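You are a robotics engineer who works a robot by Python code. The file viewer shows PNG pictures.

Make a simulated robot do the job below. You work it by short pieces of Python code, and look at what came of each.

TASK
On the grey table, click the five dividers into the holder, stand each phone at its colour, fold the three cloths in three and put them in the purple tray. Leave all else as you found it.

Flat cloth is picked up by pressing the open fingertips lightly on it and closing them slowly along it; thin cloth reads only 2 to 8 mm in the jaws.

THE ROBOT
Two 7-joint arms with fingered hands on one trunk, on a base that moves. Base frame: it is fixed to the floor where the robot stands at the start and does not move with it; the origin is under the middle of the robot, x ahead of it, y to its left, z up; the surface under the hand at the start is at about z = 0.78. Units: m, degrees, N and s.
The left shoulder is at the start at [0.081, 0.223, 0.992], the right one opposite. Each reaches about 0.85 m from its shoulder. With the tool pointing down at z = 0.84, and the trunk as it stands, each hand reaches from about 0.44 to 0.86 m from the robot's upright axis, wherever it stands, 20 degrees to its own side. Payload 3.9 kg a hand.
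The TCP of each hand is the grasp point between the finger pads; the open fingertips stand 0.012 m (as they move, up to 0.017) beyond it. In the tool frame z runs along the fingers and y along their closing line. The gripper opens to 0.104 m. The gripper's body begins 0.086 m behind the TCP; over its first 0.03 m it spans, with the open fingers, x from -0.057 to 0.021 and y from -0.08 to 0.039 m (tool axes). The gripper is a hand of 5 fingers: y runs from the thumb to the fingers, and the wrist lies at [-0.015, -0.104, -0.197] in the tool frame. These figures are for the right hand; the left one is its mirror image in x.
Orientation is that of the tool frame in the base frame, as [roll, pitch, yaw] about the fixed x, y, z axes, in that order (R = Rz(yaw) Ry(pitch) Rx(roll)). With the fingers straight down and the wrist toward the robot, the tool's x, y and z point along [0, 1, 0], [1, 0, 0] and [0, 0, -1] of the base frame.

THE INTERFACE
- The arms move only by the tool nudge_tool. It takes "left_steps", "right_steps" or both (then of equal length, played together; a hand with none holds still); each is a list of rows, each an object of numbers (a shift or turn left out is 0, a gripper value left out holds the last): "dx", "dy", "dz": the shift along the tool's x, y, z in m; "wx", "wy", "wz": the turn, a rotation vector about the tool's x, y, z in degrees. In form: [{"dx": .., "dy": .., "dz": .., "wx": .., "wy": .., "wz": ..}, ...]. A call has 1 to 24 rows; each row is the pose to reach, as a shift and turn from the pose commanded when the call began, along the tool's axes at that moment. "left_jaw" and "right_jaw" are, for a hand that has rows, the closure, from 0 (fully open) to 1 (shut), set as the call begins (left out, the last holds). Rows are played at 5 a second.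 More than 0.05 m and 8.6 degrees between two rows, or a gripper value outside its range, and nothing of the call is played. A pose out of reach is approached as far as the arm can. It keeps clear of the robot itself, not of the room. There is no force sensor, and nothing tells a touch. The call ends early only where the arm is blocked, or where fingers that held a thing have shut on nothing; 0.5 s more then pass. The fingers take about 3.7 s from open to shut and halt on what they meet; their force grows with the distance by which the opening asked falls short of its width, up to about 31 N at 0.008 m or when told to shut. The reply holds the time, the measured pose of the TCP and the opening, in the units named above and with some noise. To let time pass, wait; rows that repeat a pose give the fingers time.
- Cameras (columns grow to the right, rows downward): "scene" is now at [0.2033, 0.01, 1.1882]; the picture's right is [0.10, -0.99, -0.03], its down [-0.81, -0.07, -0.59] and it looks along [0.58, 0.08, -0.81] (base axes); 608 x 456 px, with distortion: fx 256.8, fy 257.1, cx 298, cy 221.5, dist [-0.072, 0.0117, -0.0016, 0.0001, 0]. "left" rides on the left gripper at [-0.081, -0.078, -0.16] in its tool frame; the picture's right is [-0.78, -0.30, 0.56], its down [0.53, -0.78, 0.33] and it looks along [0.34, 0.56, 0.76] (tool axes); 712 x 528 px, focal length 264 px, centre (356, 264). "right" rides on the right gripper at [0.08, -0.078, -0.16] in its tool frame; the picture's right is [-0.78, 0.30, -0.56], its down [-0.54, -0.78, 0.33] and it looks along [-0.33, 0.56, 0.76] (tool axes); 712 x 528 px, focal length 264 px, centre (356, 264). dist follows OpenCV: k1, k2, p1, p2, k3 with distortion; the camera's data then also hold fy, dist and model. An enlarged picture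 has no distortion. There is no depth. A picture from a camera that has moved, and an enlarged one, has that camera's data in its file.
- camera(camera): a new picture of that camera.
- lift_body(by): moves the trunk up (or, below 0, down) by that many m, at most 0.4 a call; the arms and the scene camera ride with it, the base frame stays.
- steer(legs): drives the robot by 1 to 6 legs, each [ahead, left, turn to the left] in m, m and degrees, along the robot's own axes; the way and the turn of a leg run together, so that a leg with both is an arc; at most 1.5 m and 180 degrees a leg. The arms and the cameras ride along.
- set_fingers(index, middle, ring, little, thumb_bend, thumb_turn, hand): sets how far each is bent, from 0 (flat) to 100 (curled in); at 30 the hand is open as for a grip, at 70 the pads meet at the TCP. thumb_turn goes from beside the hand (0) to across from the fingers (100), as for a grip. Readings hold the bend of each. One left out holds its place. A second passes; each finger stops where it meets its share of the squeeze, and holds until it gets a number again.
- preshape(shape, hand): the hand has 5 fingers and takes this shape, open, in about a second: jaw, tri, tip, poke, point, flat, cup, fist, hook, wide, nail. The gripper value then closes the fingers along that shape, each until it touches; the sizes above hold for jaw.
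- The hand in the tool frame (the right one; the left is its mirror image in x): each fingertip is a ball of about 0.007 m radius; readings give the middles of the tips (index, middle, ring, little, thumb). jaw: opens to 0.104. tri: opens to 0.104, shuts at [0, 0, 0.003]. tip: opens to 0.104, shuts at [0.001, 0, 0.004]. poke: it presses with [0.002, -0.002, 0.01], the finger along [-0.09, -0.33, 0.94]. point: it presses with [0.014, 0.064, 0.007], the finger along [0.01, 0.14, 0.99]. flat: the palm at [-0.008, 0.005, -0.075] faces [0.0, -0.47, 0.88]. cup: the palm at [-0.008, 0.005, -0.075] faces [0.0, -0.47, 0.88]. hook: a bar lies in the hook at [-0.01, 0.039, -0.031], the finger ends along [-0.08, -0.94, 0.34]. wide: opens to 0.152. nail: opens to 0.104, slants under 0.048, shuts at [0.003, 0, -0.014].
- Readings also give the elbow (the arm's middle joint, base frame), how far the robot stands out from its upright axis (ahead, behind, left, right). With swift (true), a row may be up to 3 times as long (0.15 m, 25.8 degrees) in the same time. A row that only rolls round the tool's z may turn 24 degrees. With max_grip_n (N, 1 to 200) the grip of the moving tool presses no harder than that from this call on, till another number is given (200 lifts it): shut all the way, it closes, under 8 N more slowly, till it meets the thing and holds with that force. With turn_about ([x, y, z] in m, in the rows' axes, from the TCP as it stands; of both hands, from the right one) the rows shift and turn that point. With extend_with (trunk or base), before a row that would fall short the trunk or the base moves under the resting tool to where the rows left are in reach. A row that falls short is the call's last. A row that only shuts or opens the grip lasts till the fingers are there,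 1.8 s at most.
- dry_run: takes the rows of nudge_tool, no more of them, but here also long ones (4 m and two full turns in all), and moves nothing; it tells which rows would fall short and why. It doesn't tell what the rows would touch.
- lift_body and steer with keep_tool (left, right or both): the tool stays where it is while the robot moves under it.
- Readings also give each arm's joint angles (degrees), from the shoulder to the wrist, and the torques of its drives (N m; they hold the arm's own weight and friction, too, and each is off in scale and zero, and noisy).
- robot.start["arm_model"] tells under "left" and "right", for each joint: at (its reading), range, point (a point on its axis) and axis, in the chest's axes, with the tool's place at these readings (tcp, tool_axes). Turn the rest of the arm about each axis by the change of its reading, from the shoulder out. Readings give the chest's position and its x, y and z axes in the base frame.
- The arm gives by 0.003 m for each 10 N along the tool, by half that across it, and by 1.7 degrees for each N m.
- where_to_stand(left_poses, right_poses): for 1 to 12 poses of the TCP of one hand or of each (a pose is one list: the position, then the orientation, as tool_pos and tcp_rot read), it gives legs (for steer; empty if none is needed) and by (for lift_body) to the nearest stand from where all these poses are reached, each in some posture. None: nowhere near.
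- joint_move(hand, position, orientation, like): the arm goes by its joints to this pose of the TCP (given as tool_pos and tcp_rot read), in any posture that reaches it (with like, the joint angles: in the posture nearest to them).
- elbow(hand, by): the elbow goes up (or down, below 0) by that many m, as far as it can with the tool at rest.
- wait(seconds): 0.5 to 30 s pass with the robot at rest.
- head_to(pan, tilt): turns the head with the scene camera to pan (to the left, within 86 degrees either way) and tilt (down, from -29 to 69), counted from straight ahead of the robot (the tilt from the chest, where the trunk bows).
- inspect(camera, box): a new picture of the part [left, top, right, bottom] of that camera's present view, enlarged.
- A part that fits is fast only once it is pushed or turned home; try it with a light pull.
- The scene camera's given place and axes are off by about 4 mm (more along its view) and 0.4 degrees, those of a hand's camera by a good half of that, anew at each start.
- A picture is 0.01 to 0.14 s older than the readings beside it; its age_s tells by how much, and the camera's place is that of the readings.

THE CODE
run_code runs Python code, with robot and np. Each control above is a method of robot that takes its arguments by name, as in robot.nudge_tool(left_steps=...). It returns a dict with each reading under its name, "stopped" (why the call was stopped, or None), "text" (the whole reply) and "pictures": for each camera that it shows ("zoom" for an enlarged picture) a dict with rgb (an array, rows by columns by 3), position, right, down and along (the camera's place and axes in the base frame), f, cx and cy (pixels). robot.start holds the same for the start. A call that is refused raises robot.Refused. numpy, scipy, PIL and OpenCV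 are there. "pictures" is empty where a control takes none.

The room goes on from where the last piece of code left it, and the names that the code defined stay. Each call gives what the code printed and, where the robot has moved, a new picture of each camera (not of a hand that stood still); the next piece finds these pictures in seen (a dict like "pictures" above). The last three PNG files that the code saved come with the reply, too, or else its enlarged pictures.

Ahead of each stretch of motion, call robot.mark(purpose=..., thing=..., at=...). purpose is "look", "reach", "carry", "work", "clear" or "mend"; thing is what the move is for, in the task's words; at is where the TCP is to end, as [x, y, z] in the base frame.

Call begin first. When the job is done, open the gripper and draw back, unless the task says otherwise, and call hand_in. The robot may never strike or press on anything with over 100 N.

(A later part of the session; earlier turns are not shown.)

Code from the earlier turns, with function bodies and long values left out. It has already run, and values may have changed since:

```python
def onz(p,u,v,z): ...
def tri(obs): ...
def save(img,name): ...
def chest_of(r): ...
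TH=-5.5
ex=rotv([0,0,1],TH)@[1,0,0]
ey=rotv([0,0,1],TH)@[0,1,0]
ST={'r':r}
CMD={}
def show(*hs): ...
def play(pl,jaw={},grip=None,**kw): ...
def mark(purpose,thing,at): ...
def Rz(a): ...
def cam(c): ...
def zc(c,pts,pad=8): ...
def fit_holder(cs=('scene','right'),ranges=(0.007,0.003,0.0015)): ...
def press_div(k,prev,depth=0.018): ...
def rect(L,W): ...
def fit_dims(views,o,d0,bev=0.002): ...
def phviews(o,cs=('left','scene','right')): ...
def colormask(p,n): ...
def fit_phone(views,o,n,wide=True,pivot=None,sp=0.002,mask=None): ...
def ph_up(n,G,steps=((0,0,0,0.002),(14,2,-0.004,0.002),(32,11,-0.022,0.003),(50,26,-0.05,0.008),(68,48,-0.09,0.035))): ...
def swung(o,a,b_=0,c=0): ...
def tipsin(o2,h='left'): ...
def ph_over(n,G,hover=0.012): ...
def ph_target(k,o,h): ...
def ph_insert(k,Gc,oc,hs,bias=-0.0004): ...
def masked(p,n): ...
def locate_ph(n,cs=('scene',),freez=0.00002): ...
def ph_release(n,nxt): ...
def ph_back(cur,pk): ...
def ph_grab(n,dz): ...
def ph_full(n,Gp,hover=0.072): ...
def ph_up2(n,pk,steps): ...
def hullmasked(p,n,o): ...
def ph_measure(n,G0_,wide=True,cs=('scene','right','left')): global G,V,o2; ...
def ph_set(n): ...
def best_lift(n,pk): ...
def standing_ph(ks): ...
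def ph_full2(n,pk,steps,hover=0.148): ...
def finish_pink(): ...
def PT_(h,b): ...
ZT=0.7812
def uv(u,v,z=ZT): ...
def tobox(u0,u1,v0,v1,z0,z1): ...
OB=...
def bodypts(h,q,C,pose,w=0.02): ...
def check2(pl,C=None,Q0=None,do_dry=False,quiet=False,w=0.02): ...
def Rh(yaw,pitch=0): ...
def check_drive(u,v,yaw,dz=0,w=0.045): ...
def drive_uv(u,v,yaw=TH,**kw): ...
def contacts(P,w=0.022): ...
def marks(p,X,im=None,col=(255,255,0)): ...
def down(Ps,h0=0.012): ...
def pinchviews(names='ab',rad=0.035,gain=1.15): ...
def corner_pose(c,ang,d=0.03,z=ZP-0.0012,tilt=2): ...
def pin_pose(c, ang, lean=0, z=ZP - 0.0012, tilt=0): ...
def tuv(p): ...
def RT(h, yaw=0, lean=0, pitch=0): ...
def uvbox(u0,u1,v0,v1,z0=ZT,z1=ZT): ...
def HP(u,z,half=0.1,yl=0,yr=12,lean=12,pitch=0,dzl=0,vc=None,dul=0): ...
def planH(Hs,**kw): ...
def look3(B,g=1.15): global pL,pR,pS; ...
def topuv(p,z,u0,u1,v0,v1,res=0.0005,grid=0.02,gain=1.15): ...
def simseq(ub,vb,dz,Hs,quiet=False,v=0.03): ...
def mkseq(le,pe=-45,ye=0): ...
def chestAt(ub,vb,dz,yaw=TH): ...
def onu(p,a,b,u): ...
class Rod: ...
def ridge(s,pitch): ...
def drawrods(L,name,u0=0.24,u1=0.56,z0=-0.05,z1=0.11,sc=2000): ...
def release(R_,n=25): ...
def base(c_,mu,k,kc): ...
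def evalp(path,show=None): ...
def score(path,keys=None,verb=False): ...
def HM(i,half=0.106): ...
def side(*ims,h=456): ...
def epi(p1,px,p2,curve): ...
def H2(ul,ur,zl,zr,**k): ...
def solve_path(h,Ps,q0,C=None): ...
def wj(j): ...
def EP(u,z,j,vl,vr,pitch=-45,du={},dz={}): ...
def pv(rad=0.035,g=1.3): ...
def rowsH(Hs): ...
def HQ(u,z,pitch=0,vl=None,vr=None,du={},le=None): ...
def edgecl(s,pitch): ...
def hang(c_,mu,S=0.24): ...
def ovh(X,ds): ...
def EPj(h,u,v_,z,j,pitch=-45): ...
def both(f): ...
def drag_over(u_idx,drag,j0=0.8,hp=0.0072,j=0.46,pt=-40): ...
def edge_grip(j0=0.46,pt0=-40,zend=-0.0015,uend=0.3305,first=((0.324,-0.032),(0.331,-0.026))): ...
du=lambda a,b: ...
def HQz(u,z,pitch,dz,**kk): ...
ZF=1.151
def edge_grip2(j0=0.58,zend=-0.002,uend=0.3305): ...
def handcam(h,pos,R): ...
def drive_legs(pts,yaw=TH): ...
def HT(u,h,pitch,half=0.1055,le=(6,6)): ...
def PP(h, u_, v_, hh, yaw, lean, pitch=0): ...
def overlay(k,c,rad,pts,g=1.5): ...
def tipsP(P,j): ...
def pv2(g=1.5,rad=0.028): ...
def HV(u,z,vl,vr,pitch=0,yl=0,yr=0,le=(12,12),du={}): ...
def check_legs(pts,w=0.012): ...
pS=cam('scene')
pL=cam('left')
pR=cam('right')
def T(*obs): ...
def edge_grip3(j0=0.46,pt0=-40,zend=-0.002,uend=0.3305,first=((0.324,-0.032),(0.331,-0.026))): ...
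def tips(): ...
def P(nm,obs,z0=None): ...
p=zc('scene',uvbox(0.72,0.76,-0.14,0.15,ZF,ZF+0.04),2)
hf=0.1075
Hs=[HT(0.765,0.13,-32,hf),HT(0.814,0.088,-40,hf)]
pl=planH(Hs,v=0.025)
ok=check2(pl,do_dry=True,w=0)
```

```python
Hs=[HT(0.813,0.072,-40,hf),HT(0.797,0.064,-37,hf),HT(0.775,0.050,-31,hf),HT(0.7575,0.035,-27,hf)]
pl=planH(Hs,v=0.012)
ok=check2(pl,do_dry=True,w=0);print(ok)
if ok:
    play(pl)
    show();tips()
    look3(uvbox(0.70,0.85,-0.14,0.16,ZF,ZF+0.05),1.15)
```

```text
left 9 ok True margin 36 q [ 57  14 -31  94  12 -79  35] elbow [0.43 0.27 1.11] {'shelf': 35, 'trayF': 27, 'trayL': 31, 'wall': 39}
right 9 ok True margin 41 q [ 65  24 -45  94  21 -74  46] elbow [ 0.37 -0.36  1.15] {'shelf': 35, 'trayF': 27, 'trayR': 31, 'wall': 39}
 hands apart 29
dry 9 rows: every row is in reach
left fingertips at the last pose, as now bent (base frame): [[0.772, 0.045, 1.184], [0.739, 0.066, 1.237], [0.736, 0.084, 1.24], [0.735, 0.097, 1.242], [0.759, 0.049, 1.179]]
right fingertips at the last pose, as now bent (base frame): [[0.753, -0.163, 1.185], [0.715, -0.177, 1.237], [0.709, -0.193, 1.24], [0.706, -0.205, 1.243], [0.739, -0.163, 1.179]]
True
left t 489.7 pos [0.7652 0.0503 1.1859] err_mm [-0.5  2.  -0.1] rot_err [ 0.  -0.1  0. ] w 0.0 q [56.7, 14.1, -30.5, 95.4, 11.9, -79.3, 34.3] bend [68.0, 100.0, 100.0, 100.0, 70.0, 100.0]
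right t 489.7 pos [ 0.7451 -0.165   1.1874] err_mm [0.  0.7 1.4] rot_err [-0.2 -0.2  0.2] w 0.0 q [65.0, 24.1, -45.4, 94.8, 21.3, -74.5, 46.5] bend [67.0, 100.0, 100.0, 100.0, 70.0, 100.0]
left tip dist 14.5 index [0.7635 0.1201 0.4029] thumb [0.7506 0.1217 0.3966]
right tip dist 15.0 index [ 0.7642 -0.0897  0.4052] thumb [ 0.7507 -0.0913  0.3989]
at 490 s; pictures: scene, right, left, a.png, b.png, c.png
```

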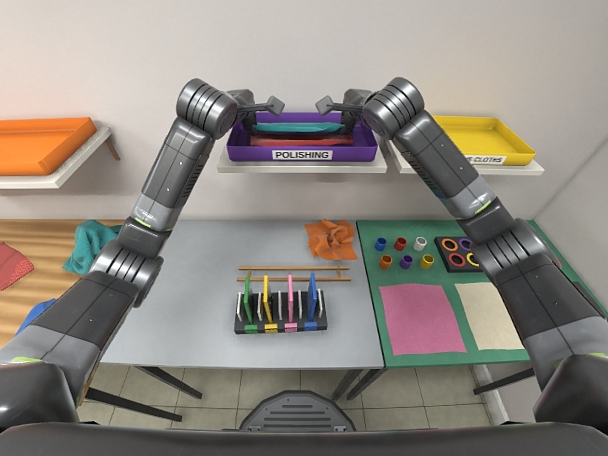

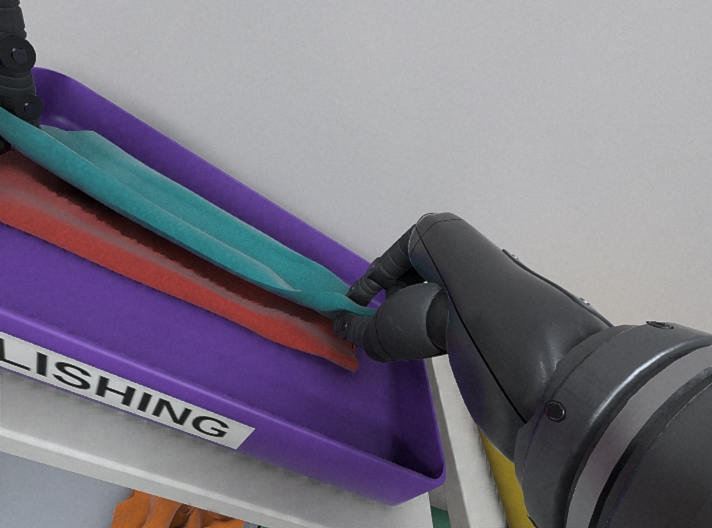

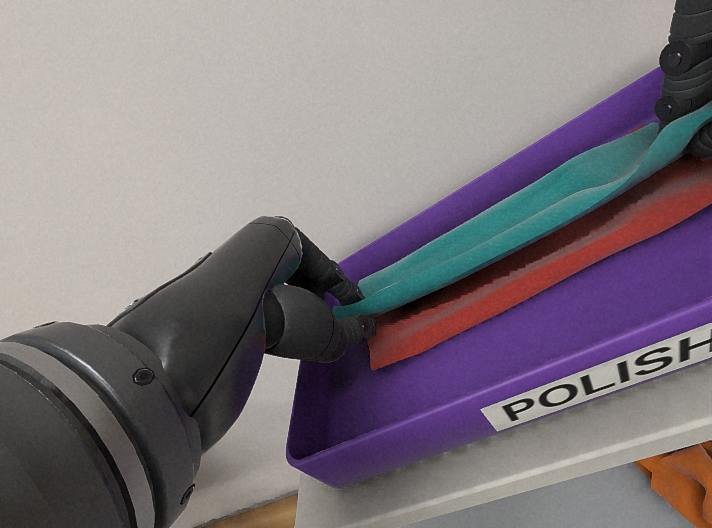

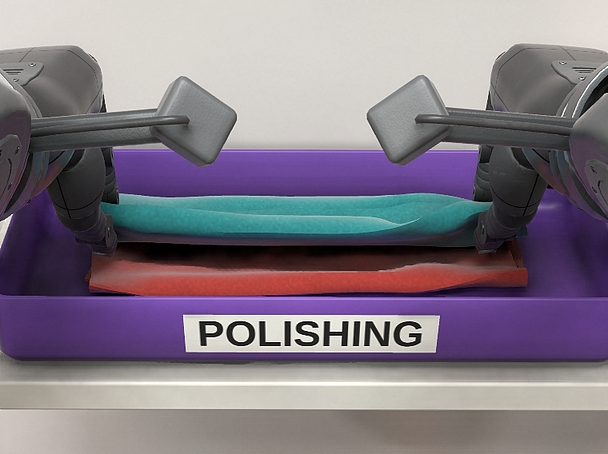

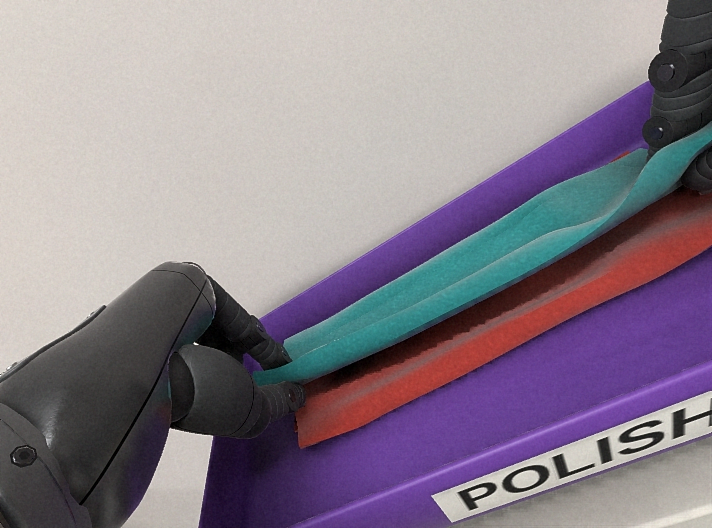

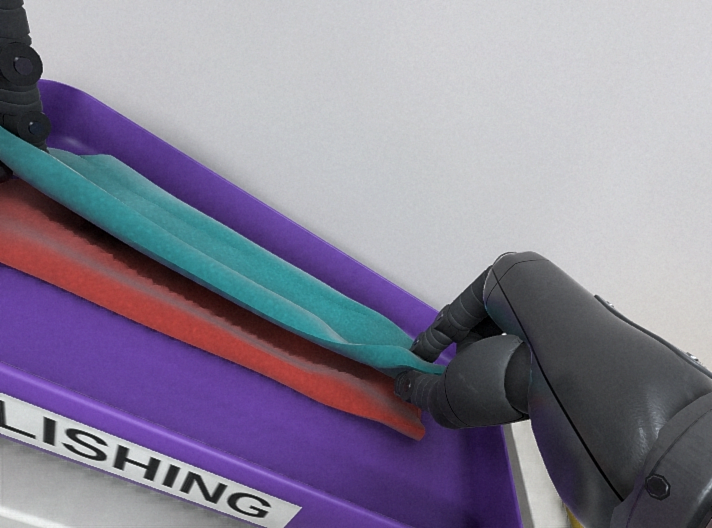

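```python
rel=[HT(u_,h_,p_,hf) for u_,h_,p_ in ((0.7575,0.036,-27),(0.757,0.038,-27),(0.754,0.040,-26),(0.749,0.042,-25),(0.743,0.044,-24),(0.738,0.047,-23))]
plr=rowsH(rel)
print(check2(plr,w=0.012))
Hs=[HT(0.731,0.070,-18,hf),HT(0.68,0.085,-12,hf)]
mark('clear','teal cloth',HT(0.6,0.06,-8,hf)['right'][0])
play(plr,jaw={'left':0.78,'right':0.78})
show()
look3(uvbox(0.70,0.85,-0.14,0.16,ZF,ZF+0.05),1.15)
```

```text
left 6 ok True margin 29 q [ 59  14 -30  96  15 -86  34] elbow [0.44 0.27 1.12] {'shelf': 30, 'trayF': 18, 'trayL': 32}
right 6 ok True margin 34 q [ 67  24 -44  96  26 -81  46] elbow [ 0.38 -0.36  1.17] {'shelf': 30, 'trayF': 18, 'trayR': 32}
 hands apart 29
True
left t 491.5 pos [0.7459 0.0517 1.198 ] err_mm [-0.3  1.5  0. ] rot_err [ 0.2 -0.  -0. ] w 0.0253 q [58.9, 13.6, -29.6, 97.0, 14.8, -86.9, 33.8] bend [61.0, 93.0, 95.0, 96.0, 60.0, 100.0]
right t 491.5 pos [ 0.7253 -0.1634  1.1992] err_mm [-0.3  0.4  1.2] rot_err [-0.1  0.   0. ] w 0.0237 q [67.0, 24.1, -44.1, 96.6, 25.9, -81.2, 45.8] bend [60.0, 93.0, 95.0, 96.0, 61.0, 100.0]
at 491 s; pictures: scene, right, left, a.png, b.png, c.png
```

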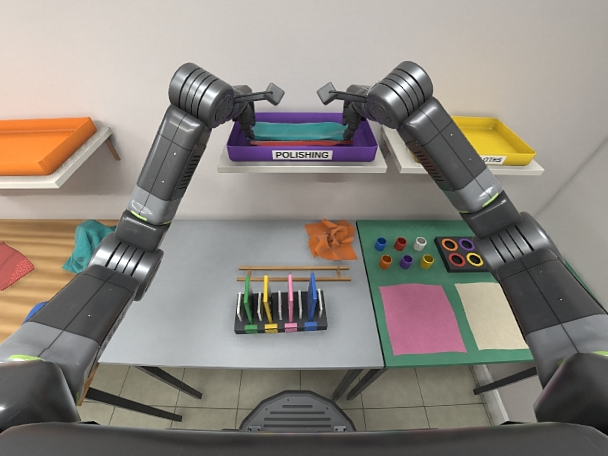

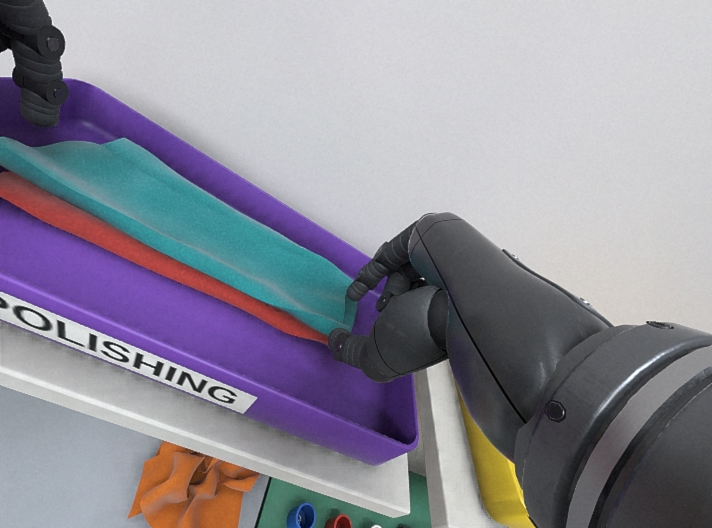

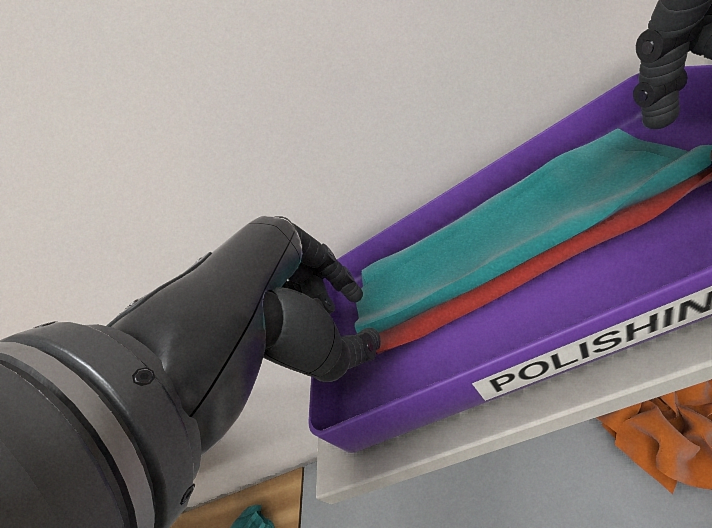

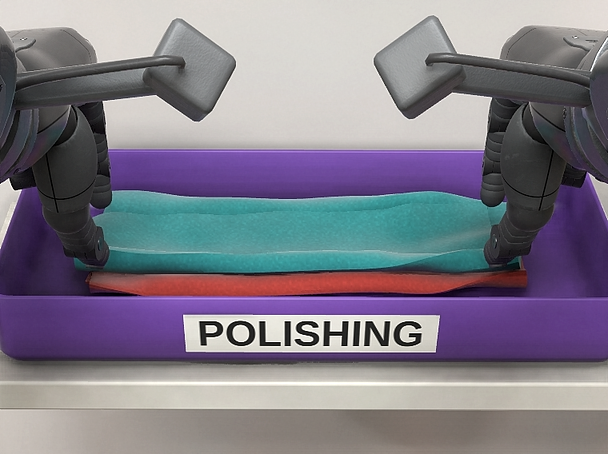

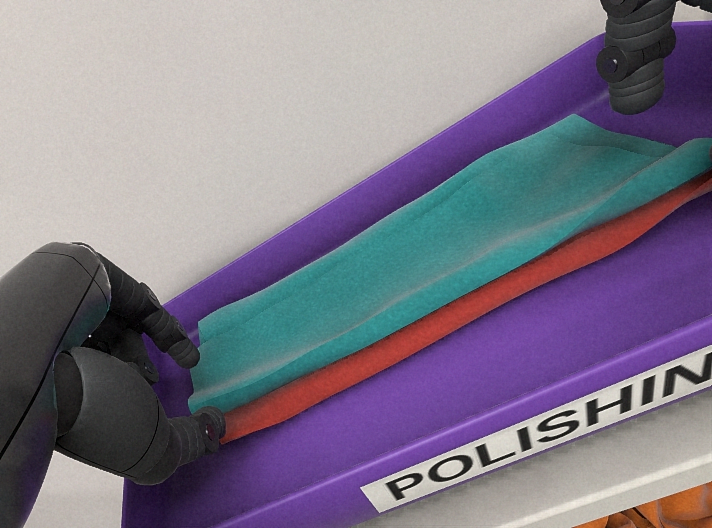

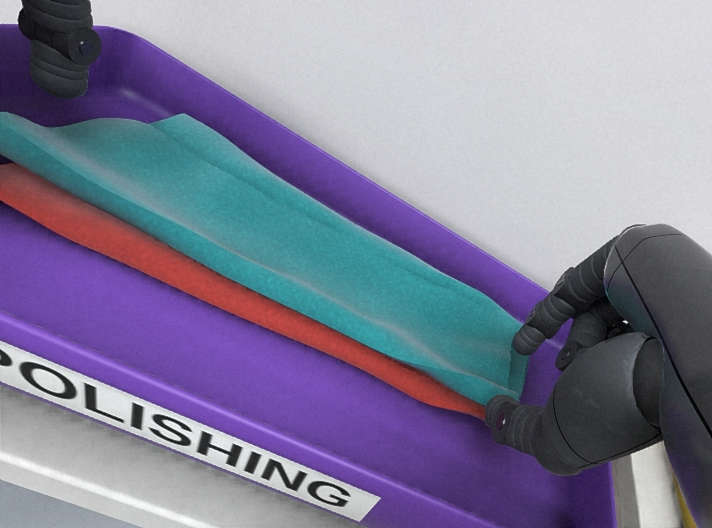

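```python
Hs=[HT(0.730,0.070,-20,hf),HT(0.68,0.083,-18,hf),HT(0.615,0.068,-16,hf)]
pl=planH(Hs,v=0.03)
ok=check2(pl,do_dry=True,w=0.012);print(ok)
if ok:
    play(pl)
    show()
    look3(uvbox(0.65,0.85,-0.2,0.01,ZT,ZT+0.04),1.2)
```

```text
left 7 ok True margin 10 q [  68   27  -42  118   35 -105   56] elbow [0.44 0.34 1.18] {'trayF': 22, 'trayL': 39}
right 7 ok True margin 19 q [ 78  36 -55 118  44 -96  65] elbow [ 0.36 -0.42  1.23] {'trayF': 22}
 hands apart 29
dry 7 rows: every row is in reach
left fingertips at the last pose, as now bent (base frame): [[0.643, 0.061, 1.22], [0.608, 0.078, 1.263], [0.606, 0.096, 1.267], [0.604, 0.107, 1.272], [0.605, 0.065, 1.211]]
right fingertips at the last pose, as now bent (base frame): [[0.622, -0.152, 1.221], [0.586, -0.163, 1.264], [0.579, -0.179, 1.269], [0.575, -0.192, 1.273], [0.585, -0.148, 1.211]]
True
left t 494.0 pos [0.6239 0.0632 1.2191] err_mm [0.1 1.2 0.1] rot_err [-0.3 -0.2  0.2] w 0.0251 q [58.9, 14.5, -27.5, 118.6, 21.0, -113.1, 40.5] bend [61.0, 93.0, 95.0, 96.0, 60.0, 100.0]
right t 494.0 pos [ 0.6023 -0.1507  1.2196] err_mm [-0.9  1.3  0.6] rot_err [-0.1 -0.1 -0.1] w 0.0237 q [67.9, 27.3, -40.6, 118.4, 35.3, -104.9, 54.4] bend [60.0, 93.0, 95.0, 96.0, 61.0, 100.0]
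at 494 s; pictures: scene, right, left, a.png, b.png, c.png
```

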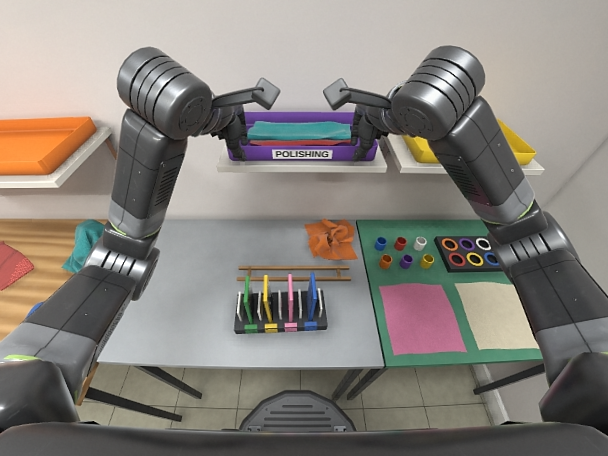

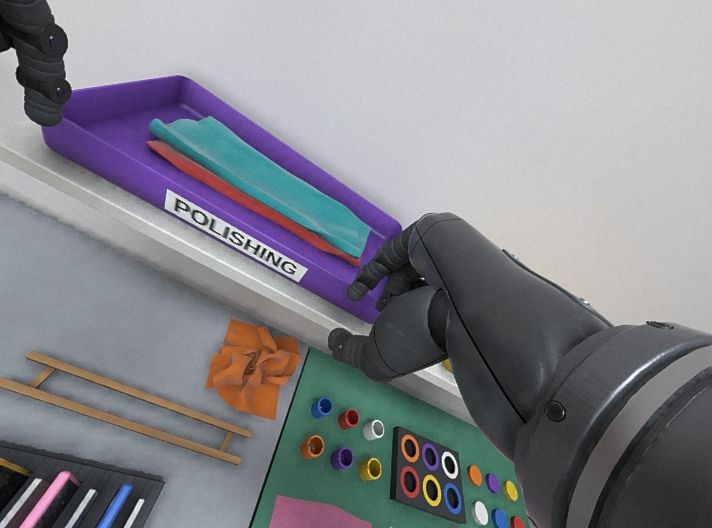

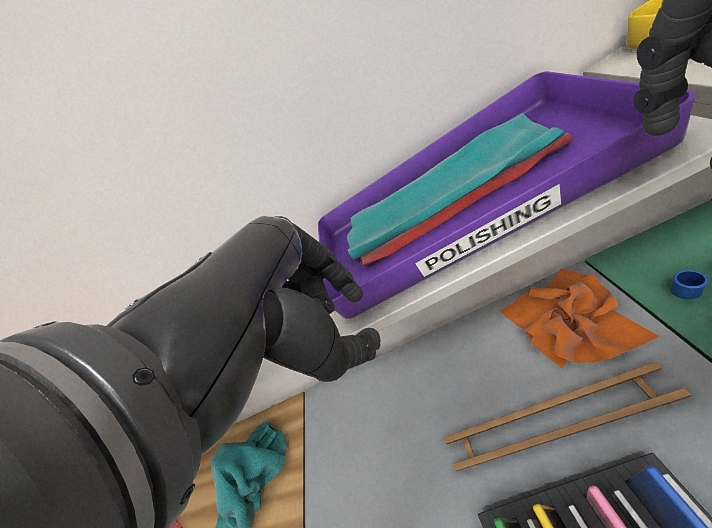

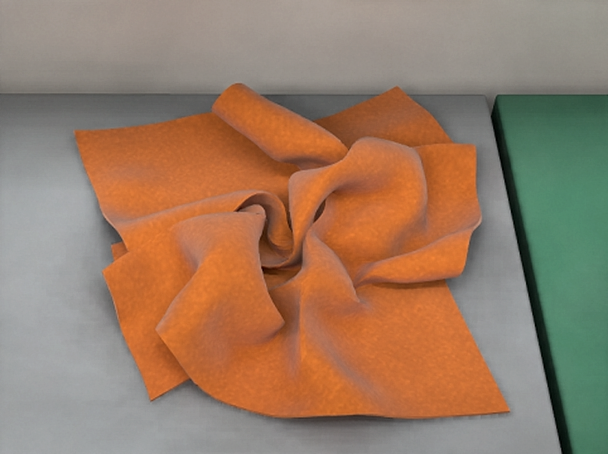

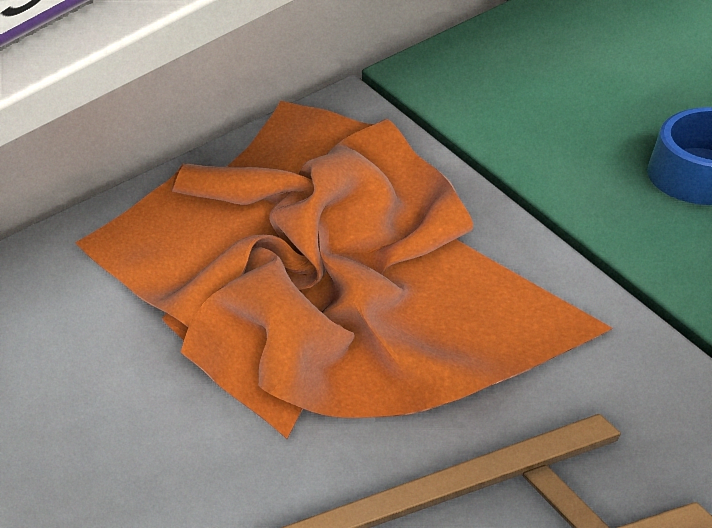

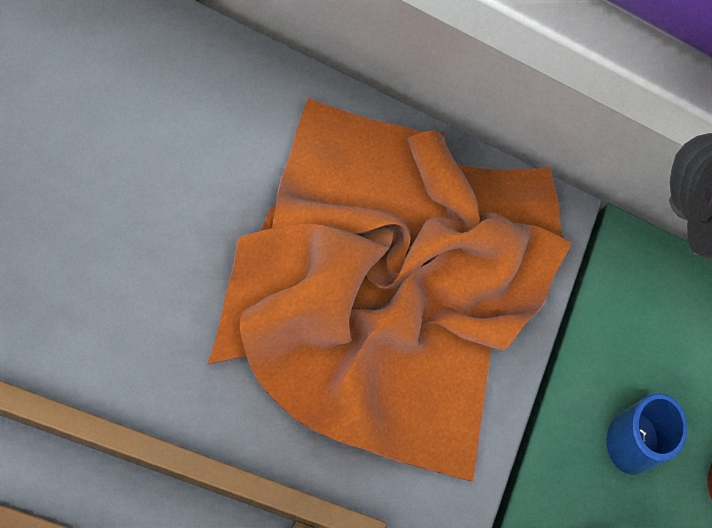

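```python
O={}
O['farL']=P('farL',[(pS,76,131),(pL,78,243),(pR,308,99)])
O['farR']=P('farR',[(pS,397,87),(pL,281,101),(pR,551,167)])
O['nearR']=P('nearR',[(pS,510,411),(pL,613,328),(pR,473,481)])
O['nearL']=P('nearL',[(pS,152,400),(pL,288,438),(pR,208,363)])
O['Lp1']=P('Lp1',[(pS,104,270),(pL,182,351),(pR,238,237)])
O['Np1']=P('Np1',[(pS,157,330),(pL,259,386),(pR,241,317)])
O['Np2']=P('Np2',[(pS,284,323),(pL,353,336),(pR,350,343)])
O['Np3']=P('Np3',[(pS,263,210),(pL,279,258),(pR,383,249)])
O['Rp1']=P('Rp1',[(pS,476,146),(pL,388,120),(pR,571,241)])
O['Rp2']=P('Rp2',[(pS,461,275),(pL,472,231),(pR,504,350)])
O['Rp3']=P('Rp3',[(pS,358,285),(pL,382,270),(pR,422,325)])
O['Fp1']=P('Fp1',[(pS,212,111),(pL,173,191),(pR,407,139)])
O['Lp2']=P('Lp2',[(pS,111,247),(pL,164,321),(pR,263,226)])
imT=[topuv(p,ZT+0.003,0.64,0.85,-0.21,0.02,res=0.0004) for p in (pS,pR)]
save(side(*imT,h=imT[0].shape[0]),'a.png')
Bn=uvbox(0.65,0.76,-0.12,-0.01,ZT,ZT+0.03)
qS,qL,qR=[zc(k,Bn,2) for k in('scene','left','right')]
save(side(*[np.clip(q['rgb']*1.3,0,255) for q in(qS,qL,qR)]),'b.png')
```

```text
farL [ 0.8117 -0.0088  0.0077] [0.0005, 0.0005, 0.0003]
farR [ 0.8443 -0.1591  0.0018] [0.0008, 0.0002, 0.0008]
nearR [ 0.6625 -0.1806  0.0033] [0.0004, 0.0003, 0.0001]
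nearL [ 0.6685 -0.0362  0.003 ] [0.0003, 0.0004, 0.0003]
Lp1 [ 0.7193 -0.0175  0.0237] [0.0002, 0.0004, 0.0003]
Np1 [ 0.6869 -0.0379  0.0251] [0.0002, 0.0013, 0.0015]
Np2 [ 0.6966 -0.091   0.0164] [0.0003, 0.0005, 0.0008]
Np3 [ 0.7353 -0.0829  0.0429] [0.0001, 0.0007, 0.0007]
Rp1 [ 0.7977 -0.186   0.0128] [0.0002, 0.0006, 0.0008]
Rp2 [ 0.7224 -0.1683  0.0157] [0.0008, 0.0005, 0.0009]
Rp3 [ 0.7214 -0.1242  0.0111] [0.0007, 0.0019, 0.0018]
Fp1 [ 0.8037 -0.0681  0.0295] [0.0005, 0.0005, 0.0002]
Lp2 [ 0.738  -0.0224  0.0144] [0.0013, 0.004, 0.005]
at 494 s; pictures: a.png, b.png
```

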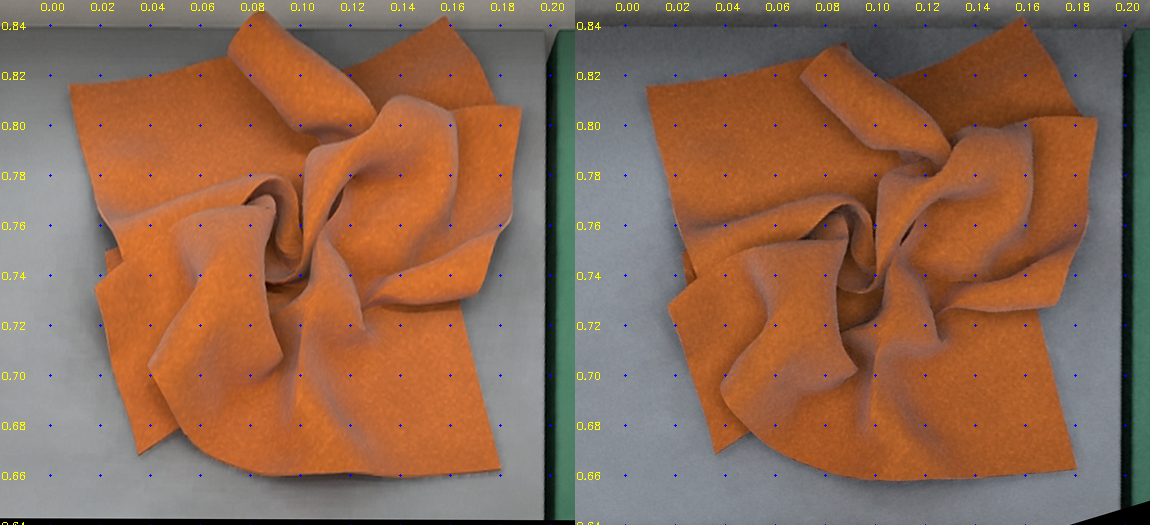

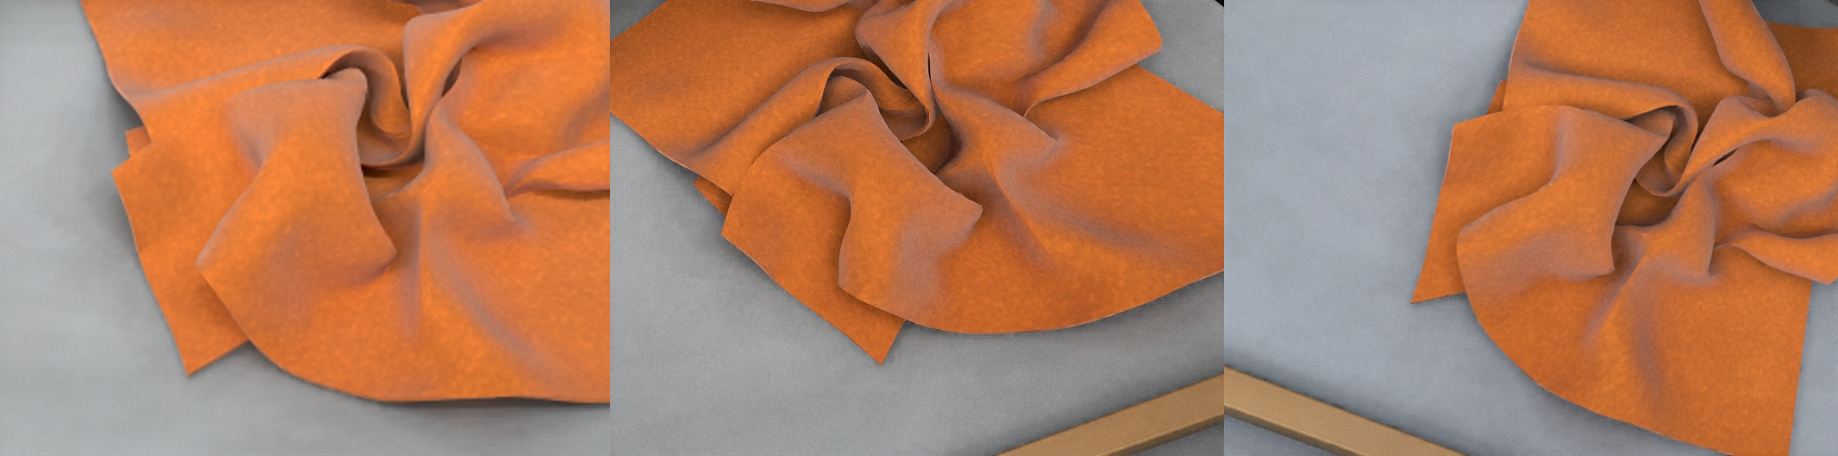

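```python
print({k:(np.round(v[0],3),np.round(v[1],3)) if len(v)==2 else v for k,v in OB.items()})
b=tuv(ST['r']['robot x, y, heading'][:2]);print(b)
H1={'left':(uv(0.572,0.06,1.12),RT('left',0,12,-14)),'right':(uv(0.572,-0.15,1.12),RT('right',0,12,-14))}
pl=planH([H1],v=0.03);print(check2(pl,w=0.012))
def HP(l,r): return {'left':PP('left',*l),'right':PP('right',*r)}
old=dict(CMD);r0=ST['r']
Q0=check2.q
C=chest_of(r0);C=(C[0]+[0,0,-0.13],C[1])
for h in CMD: CMD[h]=(H1[h][0]+[0,0,-0.13],H1[h][1])
try:
    for nm,H in (('near',HP((0.69,-0.03,0.012,0,20,0),(0.69,-0.158,0.008,0,16,0))),('far',HP((0.79,-0.03,0.008,0,20,-12),(0.79,-0.17,0.008,0,16,-12)))):
        Hh={h:(H[h][0]+[0,0,0.06],H[h][1]) for h in H}
        pl2=planH([Hh,H],v=0.03);print(nm,check2(pl2,C=C,Q0=Q0,w=0.025))
finally: CMD.update(old)
```

```text
{'phones': (array([0.4841, 0.0188, 0.8591]), array([[ 0.9989,  0.0471,  0.    ],
       [-0.0471,  0.9989,  0.    ],
       [ 0.    ,  0.    ,  1.    ]]), array([0.037, 0.09 , 0.078])), 'holder': (array([0.4841, 0.0188, 0.8241]), array([[ 0.9989,  0.0471,  0.    ],
       [-0.0471,  0.9989,  0.    ],
       [ 0.    ,  0.    ,  1.    ]]), array([0.052, 0.122, 0.043])), 'shelf': (array([ 0.746 , -0.0718,  1.14  ]), array([[ 0.9954,  0.0958,  0.    ],
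       [-0.0958,  0.9954,  0.    ],
       [ 0.    ,  0.    ,  1.    ]]), array([0.1025, 0.2   , 0.01  ])), 'bracket': (array([0.8206, 0.0717, 1.09  ]), array([[ 0.9954,  0.0958,  0.    ],
       [-0.0958,  0.9954,  0.    ],
       [ 0.    ,  0.    ,  1.    ]]), array([0.05 , 0.015, 0.05 ])), 'bracket2': (array([ 0.7938, -0.207 ,  1.09  ]), array([[ 0.9954,  0.0958,  0.    ],
       [-0.0958,  0.9954,  0.    ],
       [ 0.    ,  0.    ,  1.    ]]), array([0.05, 0.02, 0.05])), 'shelf2': (array([ 0.7133, -0.4956,  1.16  ]), array([[ 0.9954,  0.0958,  0.    ],
       [-0.0958,  0.9954,  0.    ],
       [ 0.    ,  0.    ,  1.    ]]), array([0.1025, 0.225 , 0.03  ])), 'trayF': (array([ 0.6722, -0.0567,  1.17  ]), array([[ 0.9954,  0.0958,  0.    ],
       [-0.0958,  0.9954,  0.    ],
       [ 0.    ,  0.    ,  1.    ]]), array([0.0025, 0.163 , 0.02  ])), 'trayL': (array([0.7683, 0.0963, 1.17  ]), array([[ 0.9954,  0.0958,  0.    ],
       [-0.0958,  0.9954,  0.    ],
       [ 0.    ,  0.    ,  1.    ]]), array([0.0835, 0.0025, 0.02  ])), 'trayR': (array([ 0.7373, -0.2252,  1.17  ]), array([[ 0.9954,  0.0958,  0.    ],
       [-0.0958,  0.9954,  0.    ],
       [ 0.    ,  0.    ,  1.    ]]), array([0.0835, 0.0025, 0.02  ])), 'shelf3': (array([0.8351, 0.7961, 1.1625]), array([[ 0.9954,  0.0958,  0.    ],
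       [-0.0958,  0.9954,  0.    ],
       [ 0.    ,  0.    ,  1.    ]]), array([0.105 , 0.3275, 0.0375])), 'wall': (array([0.9457, 0.1601, 1.    ]), array([[ 0.9954,  0.0958,  0.    ],
       [-0.0958,  0.9954,  0.    ],
       [ 0.    ,  0.    ,  1.    ]]), array([0.074, 1.25 , 1.   ])), 'table': (array([ 0.5993, -0.0878,  0.7606]), array([[ 0.9954,  0.0958,  0.    ],
       [-0.0958,  0.9954,  0.    ],
       [ 0.    ,  0.    ,  1.    ]]), array([0.255 , 0.57  , 0.0206])), 'wood': (array([0.6509, 0.9168, 0.7625]), array([[ 0.9954,  0.0958,  0.    ],
       [-0.0958,  0.9954,  0.    ],
       [ 0.    ,  0.    ,  1.    ]]), array([0.3   , 0.425 , 0.0225])), 'cups': (array([ 0.6321, -0.4778,  0.805 ]), array([[ 0.9954,  0.0958,  0.    ],
       [-0.0958,  0.9954,  0.    ],
       [ 0.    ,  0.    ,  1.    ]]), array([0.125, 0.185, 0.025])), 'bracket3': (array([0.8638, 0.5196, 1.09  ]), array([[ 0.9954,  0.0958,  0.    ],
       [-0.0958,  0.9954,  0.    ],
       [ 0.    ,  0.    ,  1.    ]]), array([0.05, 0.02, 0.05])), 'sweater': (array([0.4966, 0.6705, 0.8075]), array([[ 0.9954,  0.0958,  0.    ],
       [-0.0958,  0.9954,  0.    ],
       [ 0.    ,  0.    ,  1.    ]]), array([0.13  , 0.135 , 0.0275])), 'towel': (array([0.7928, 0.6169, 0.825 ]), array([[ 0.9954,  0.0958,  0.    ],
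       [-0.0958,  0.9954,  0.    ],
       [ 0.    ,  0.    ,  1.    ]]), array([0.13 , 0.11 , 0.045]))}
[0.114  0.0251]
left 6 ok True margin 4 q [  54   24  -49  126   23 -100   66] elbow [0.42 0.32 1.1 ] {}
right 6 ok True margin 13 q [ 52  51 -43 131  40 -83  63] elbow [ 0.26 -0.48  1.15] {}
 hands apart 32
True
left 11 ok True margin 18 q [ 52  10 -60  76  27 -62  63] elbow [0.41 0.24 0.95] {'phones': -13}
right 11 ok True margin 16 q [ 46  36 -51  86  44 -57  43] elbow [ 0.29 -0.42  0.96] {'cups': 4}
 hands apart 20
near False
left 13 ok True margin 18 q [ 57   2 -60  50  23 -40  57] elbow [0.43 0.19 0.97] {'phones': -9, 'wall': 22, 'table': 10}
right 13 ok True margin 16 q [ 52  28 -51  63  44 -39  31] elbow [ 0.33 -0.38  0.97] {'wall': 22, 'cups': -7}
 hands apart 32
far False
at 494 s; pictures: none, as the robot has not moved
```

```python
def trial(dzb,seqs,H1=H1,Q=None,w=0.025,db=(0,0)):
    old=dict(CMD);r0=ST['r']
    pl=planH([H1],v=0.03);check2(pl,quiet=True);Q0=dict(check2.q)
    if Q: Q0.update(Q)
    sh=db[0]*ex+db[1]*ey+np.array([0,0,dzb])
    C=chest_of(r0);C=(C[0]+sh,C[1])
    for h in CMD: CMD[h]=(H1[h][0]+sh,H1[h][1])
    try:
        for nm,Hs_ in seqs:
            pl2=planH(Hs_,v=0.03);print('--',nm,dzb);ok=check2(pl2,C=C,Q0=Q0,w=w);Q0=dict(check2.q)
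            for h in CMD: CMD[h]=Hs_[-1][h]
    finally: CMD.update(old)
def hover(H,z): return {h:(H[h][0]+[0,0,z],H[h][1]) for h in H}
for dzb in (0,-0.06):
    for l,r in (((0.69,-0.03,0.012,0,22,0),(0.69,-0.158,0.008,0,12,0)),((0.69,-0.03,0.012,20,15,0),(0.69,-0.158,0.008,0,12,0))):
        H=HP(l,r);trial(dzb,[(str(l),[{h:(uv(0.60,tuv(H[h][0])[1],0.97),H[h][1]) for h in H},hover(H,0.06),H])])
```

```text
-- (0.69, -0.03, 0.012, 0, 22, 0) 0
left 15 ok True margin 17 q [ 45   6 -65  55  24 -39  63] elbow [0.39 0.22 1.05] {'phones': 19, 'shelf': 27}
right 15 ok True margin 15 q [ 41  29 -56  68  36 -42  41] elbow [ 0.29 -0.38  1.05] {'shelf': 27, 'cups': 7}
 hands apart 14
-- (0.69, -0.03, 0.012, 20, 15, 0) 0
left 15 ok True margin 18 q [ 50   4 -65  48  46 -37  26] elbow [0.4  0.21 1.07] {'phones': 34, 'shelf': 26}
right 15 ok True margin 15 q [ 41  29 -56  68  36 -42  41] elbow [ 0.29 -0.38  1.05] {'shelf': 27, 'cups': 7}
 hands apart 22
-- (0.69, -0.03, 0.012, 0, 22, 0) -0.06
left 13 ok True margin 17 q [ 48  10 -64  67  26 -49  64] elbow [0.4  0.24 1.  ] {'phones': 3}
right 13 ok True margin 15 q [ 43  33 -54  78  37 -51  43] elbow [ 0.29 -0.4   1.01] {'cups': 7}
 hands apart 14
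-- (0.69, -0.03, 0.012, 20, 15, 0) -0.06
left 13 ok True margin 18 q [ 51   8 -62  60  43 -47  31] elbow [0.41 0.23 1.02] {'phones': 19, 'shelf': 28}
right 13 ok True margin 15 q [ 43  33 -54  78  37 -51  43] elbow [ 0.29 -0.4   1.01] {'cups': 7}
 hands apart 22
at 494 s; pictures: none, as the robot has not moved
```

```python
s0=cam('scene');rr=cam('right');ll=cam('left')
P('blue top',[(s0,380,240),(rr,322,404),(ll,689,278)])
P('orange top',[(s0,386,259),(rr,314,443)])
def obox(u0,u1,v0,v1,z0,z1): return (uv((u0+u1)/2,(v0+v1)/2,(z0+z1)/2),Rz(TH),np.array([(u1-u0)/2,(v1-v0)/2,(z1-z0)/2]))
c=OB['cups'];print(tuv(c[0]),c[2])
```

```text
blue top [ 0.7061 -0.2521  0.0484] [0.0014, 0.0027, 0.0032]
orange top [ 0.6442 -0.2623  0.0265] [0.0009, 0.0009]
[ 0.675 -0.415  0.805] [0.125 0.185 0.025]
at 494 s; pictures: none, as the robot has not moved
```

```python
H1={'left':(uv(0.572,0.06,1.12),RT('left',0,12,-14)),'right':(uv(0.572,-0.15,1.12),RT('right',0,10,-14))}
for l,r in (((0.722,-0.032,0.02,-15,25,0),(0.693,-0.158,0.008,13,8,0)),((0.722,-0.032,0.02,-5,25,0),(0.693,-0.158,0.008,13,8,0)),((0.722,-0.032,0.02,-15,32,0),(0.693,-0.158,0.008,13,10,0)),((0.722,-0.032,0.02,-15,28,-8),(0.693,-0.158,0.008,13,10,0))):
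    H=HP(l,r);trial(0,[(str(l)+str(r),[{h:(uv(0.60,tuv(H[h][0])[1]+(0.03 if h=='left' else 0),0.97),H[h][1]) for h in H},hover(H,0.06),H])])
```

```text
-- (0.722, -0.032, 0.02, -15, 25, 0)(0.693, -0.158, 0.008, 13, 8, 0) 0
left 15 ok True margin 17 q [ 49   2 -68  49  15 -42  86] elbow [0.4  0.19 1.06] {'phones': 26, 'shelf': 28}
right 15 ok True margin 15 q [ 44  28 -58  64  48 -40  20] elbow [ 0.3  -0.38  1.06] {'shelf': 27, 'shelf2': 40, 'cups': 16}
 hands apart 24
-- (0.722, -0.032, 0.02, -5, 25, 0)(0.693, -0.158, 0.008, 13, 8, 0) 0
left 15 ok True margin 18 q [ 49   2 -65  47  26 -35  66] elbow [0.4  0.2  1.06] {'phones': 28, 'shelf': 27}
right 15 ok True margin 15 q [ 44  28 -58  64  48 -40  20] elbow [ 0.3  -0.38  1.06] {'shelf': 27, 'shelf2': 40, 'cups': 16}
 hands apart 34
-- (0.722, -0.032, 0.02, -15, 32, 0)(0.693, -0.158, 0.008, 13, 10, 0) 0
left 15 ok True margin 18 q [ 44   3 -59  51  12 -36  83] elbow [0.38 0.2  1.04] {'phones': 10, 'shelf': 28}
right 15 ok True margin 15 q [ 43  28 -57  63  51 -39  17] elbow [ 0.3  -0.38  1.06] {'shelf': 27, 'shelf2': 40, 'cups': 14}
 hands apart 45
-- (0.722, -0.032, 0.02, -15, 28, -8)(0.693, -0.158, 0.008, 13, 10, 0) 0
left 15 ok True margin 17 q [ 44   3 -66  53  -2 -38  95] elbow [0.38 0.2  1.04] {'phones': 4, 'shelf': 29}
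right 15 ok True margin 15 q [ 43  28 -57  63  51 -39  17] elbow [ 0.3  -0.38  1.06] {'shelf': 27, 'shelf2': 40, 'cups': 14}
 hands apart 19
at 494 s; pictures: none, as the robot has not moved
```

```python
print([(j,round(2*wj(j),4)) for j in (0.6,0.65,0.68,0.7,0.75,0.8,0.9,1)])
PL=(0.722,-0.030,0.02,-12,24,0);PR=(0.693,-0.158,0.008,13,9,0)
H=HP(PL,PR)
Hs=[H1,{h:(uv(0.60,tuv(H[h][0])[1]+(0.035 if h=='left' else 0),0.975),H[h][1]) for h in H},{h:(H[h][0]+[0,0,0.065]-0.01*ex,H[h][1]) for h in H}]
pl=planH(Hs,v=0.035)
ok=check2(pl,do_dry=True,w=0.02);print(ok)
if ok:
    mark('reach','orange cloth',H['right'][0])
    play(pl,jaw={'left':0.66,'right':0.68})
    show();tips()
    look3(uvbox(0.655,0.78,-0.19,-0.01,ZT,ZT+0.03),1.25)
```

```text
[(0.6, 0.0586), (0.65, 0.0534), (0.68, 0.0503), (0.7, 0.0482), (0.75, 0.043), (0.8, 0.0378), (0.9, 0.0274), (1, 0.017)]
left 15 ok True margin 4 q [ 47   5 -58  65  15 -55  75] elbow [0.4  0.22 1.05] {'shelf': 31}
right 15 ok True margin 13 q [ 45  34 -57  77  48 -49  26] elbow [ 0.29 -0.41  1.08] {'shelf': 30, 'shelf2': 39}
 hands apart 28
dry 15 rows: every row is in reach
left fingertips at the last pose, as now bent (base frame): [[0.725, -0.095, 0.866], [0.699, -0.07, 0.91], [0.694, -0.052, 0.91], [0.691, -0.039, 0.912], [0.686, -0.099, 0.867]]
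right fingertips at the last pose, as now bent (base frame): [[0.684, -0.219, 0.855], [0.664, -0.24, 0.904], [0.663, -0.257, 0.91], [0.663, -0.27, 0.914], [0.645, -0.224, 0.856]]
True
left t 497.5 pos [ 0.7057 -0.0964  0.8697] err_mm [0.  0.3 0.3] rot_err [ 0.  -0.1 -0.2] w 0.0363 q [41.4, 1.8, -47.1, 65.9, 9.6, -56.3, 67.0] bend [56.0, 93.0, 95.0, 96.0, 56.0, 100.0]
right t 497.5 pos [ 0.6652 -0.223   0.8582] err_mm [0.4 0.3 0.5] rot_err [-0.1 -0.   0. ] w 0.0317 q [39.6, 30.7, -45.4, 78.0, 43.3, -53.7, 20.2] bend [57.0, 93.0, 95.0, 96.0, 58.0, 100.0]
left tip dist 49.7 index [ 0.7361 -0.025   0.0847] thumb [ 0.6874 -0.0347  0.0861]
right tip dist 49.4 index [ 0.7073 -0.1522  0.0726] thumb [ 0.6593 -0.1639  0.0748]
at 497 s; pictures: scene, right, left, a.png, b.png, c.png
```

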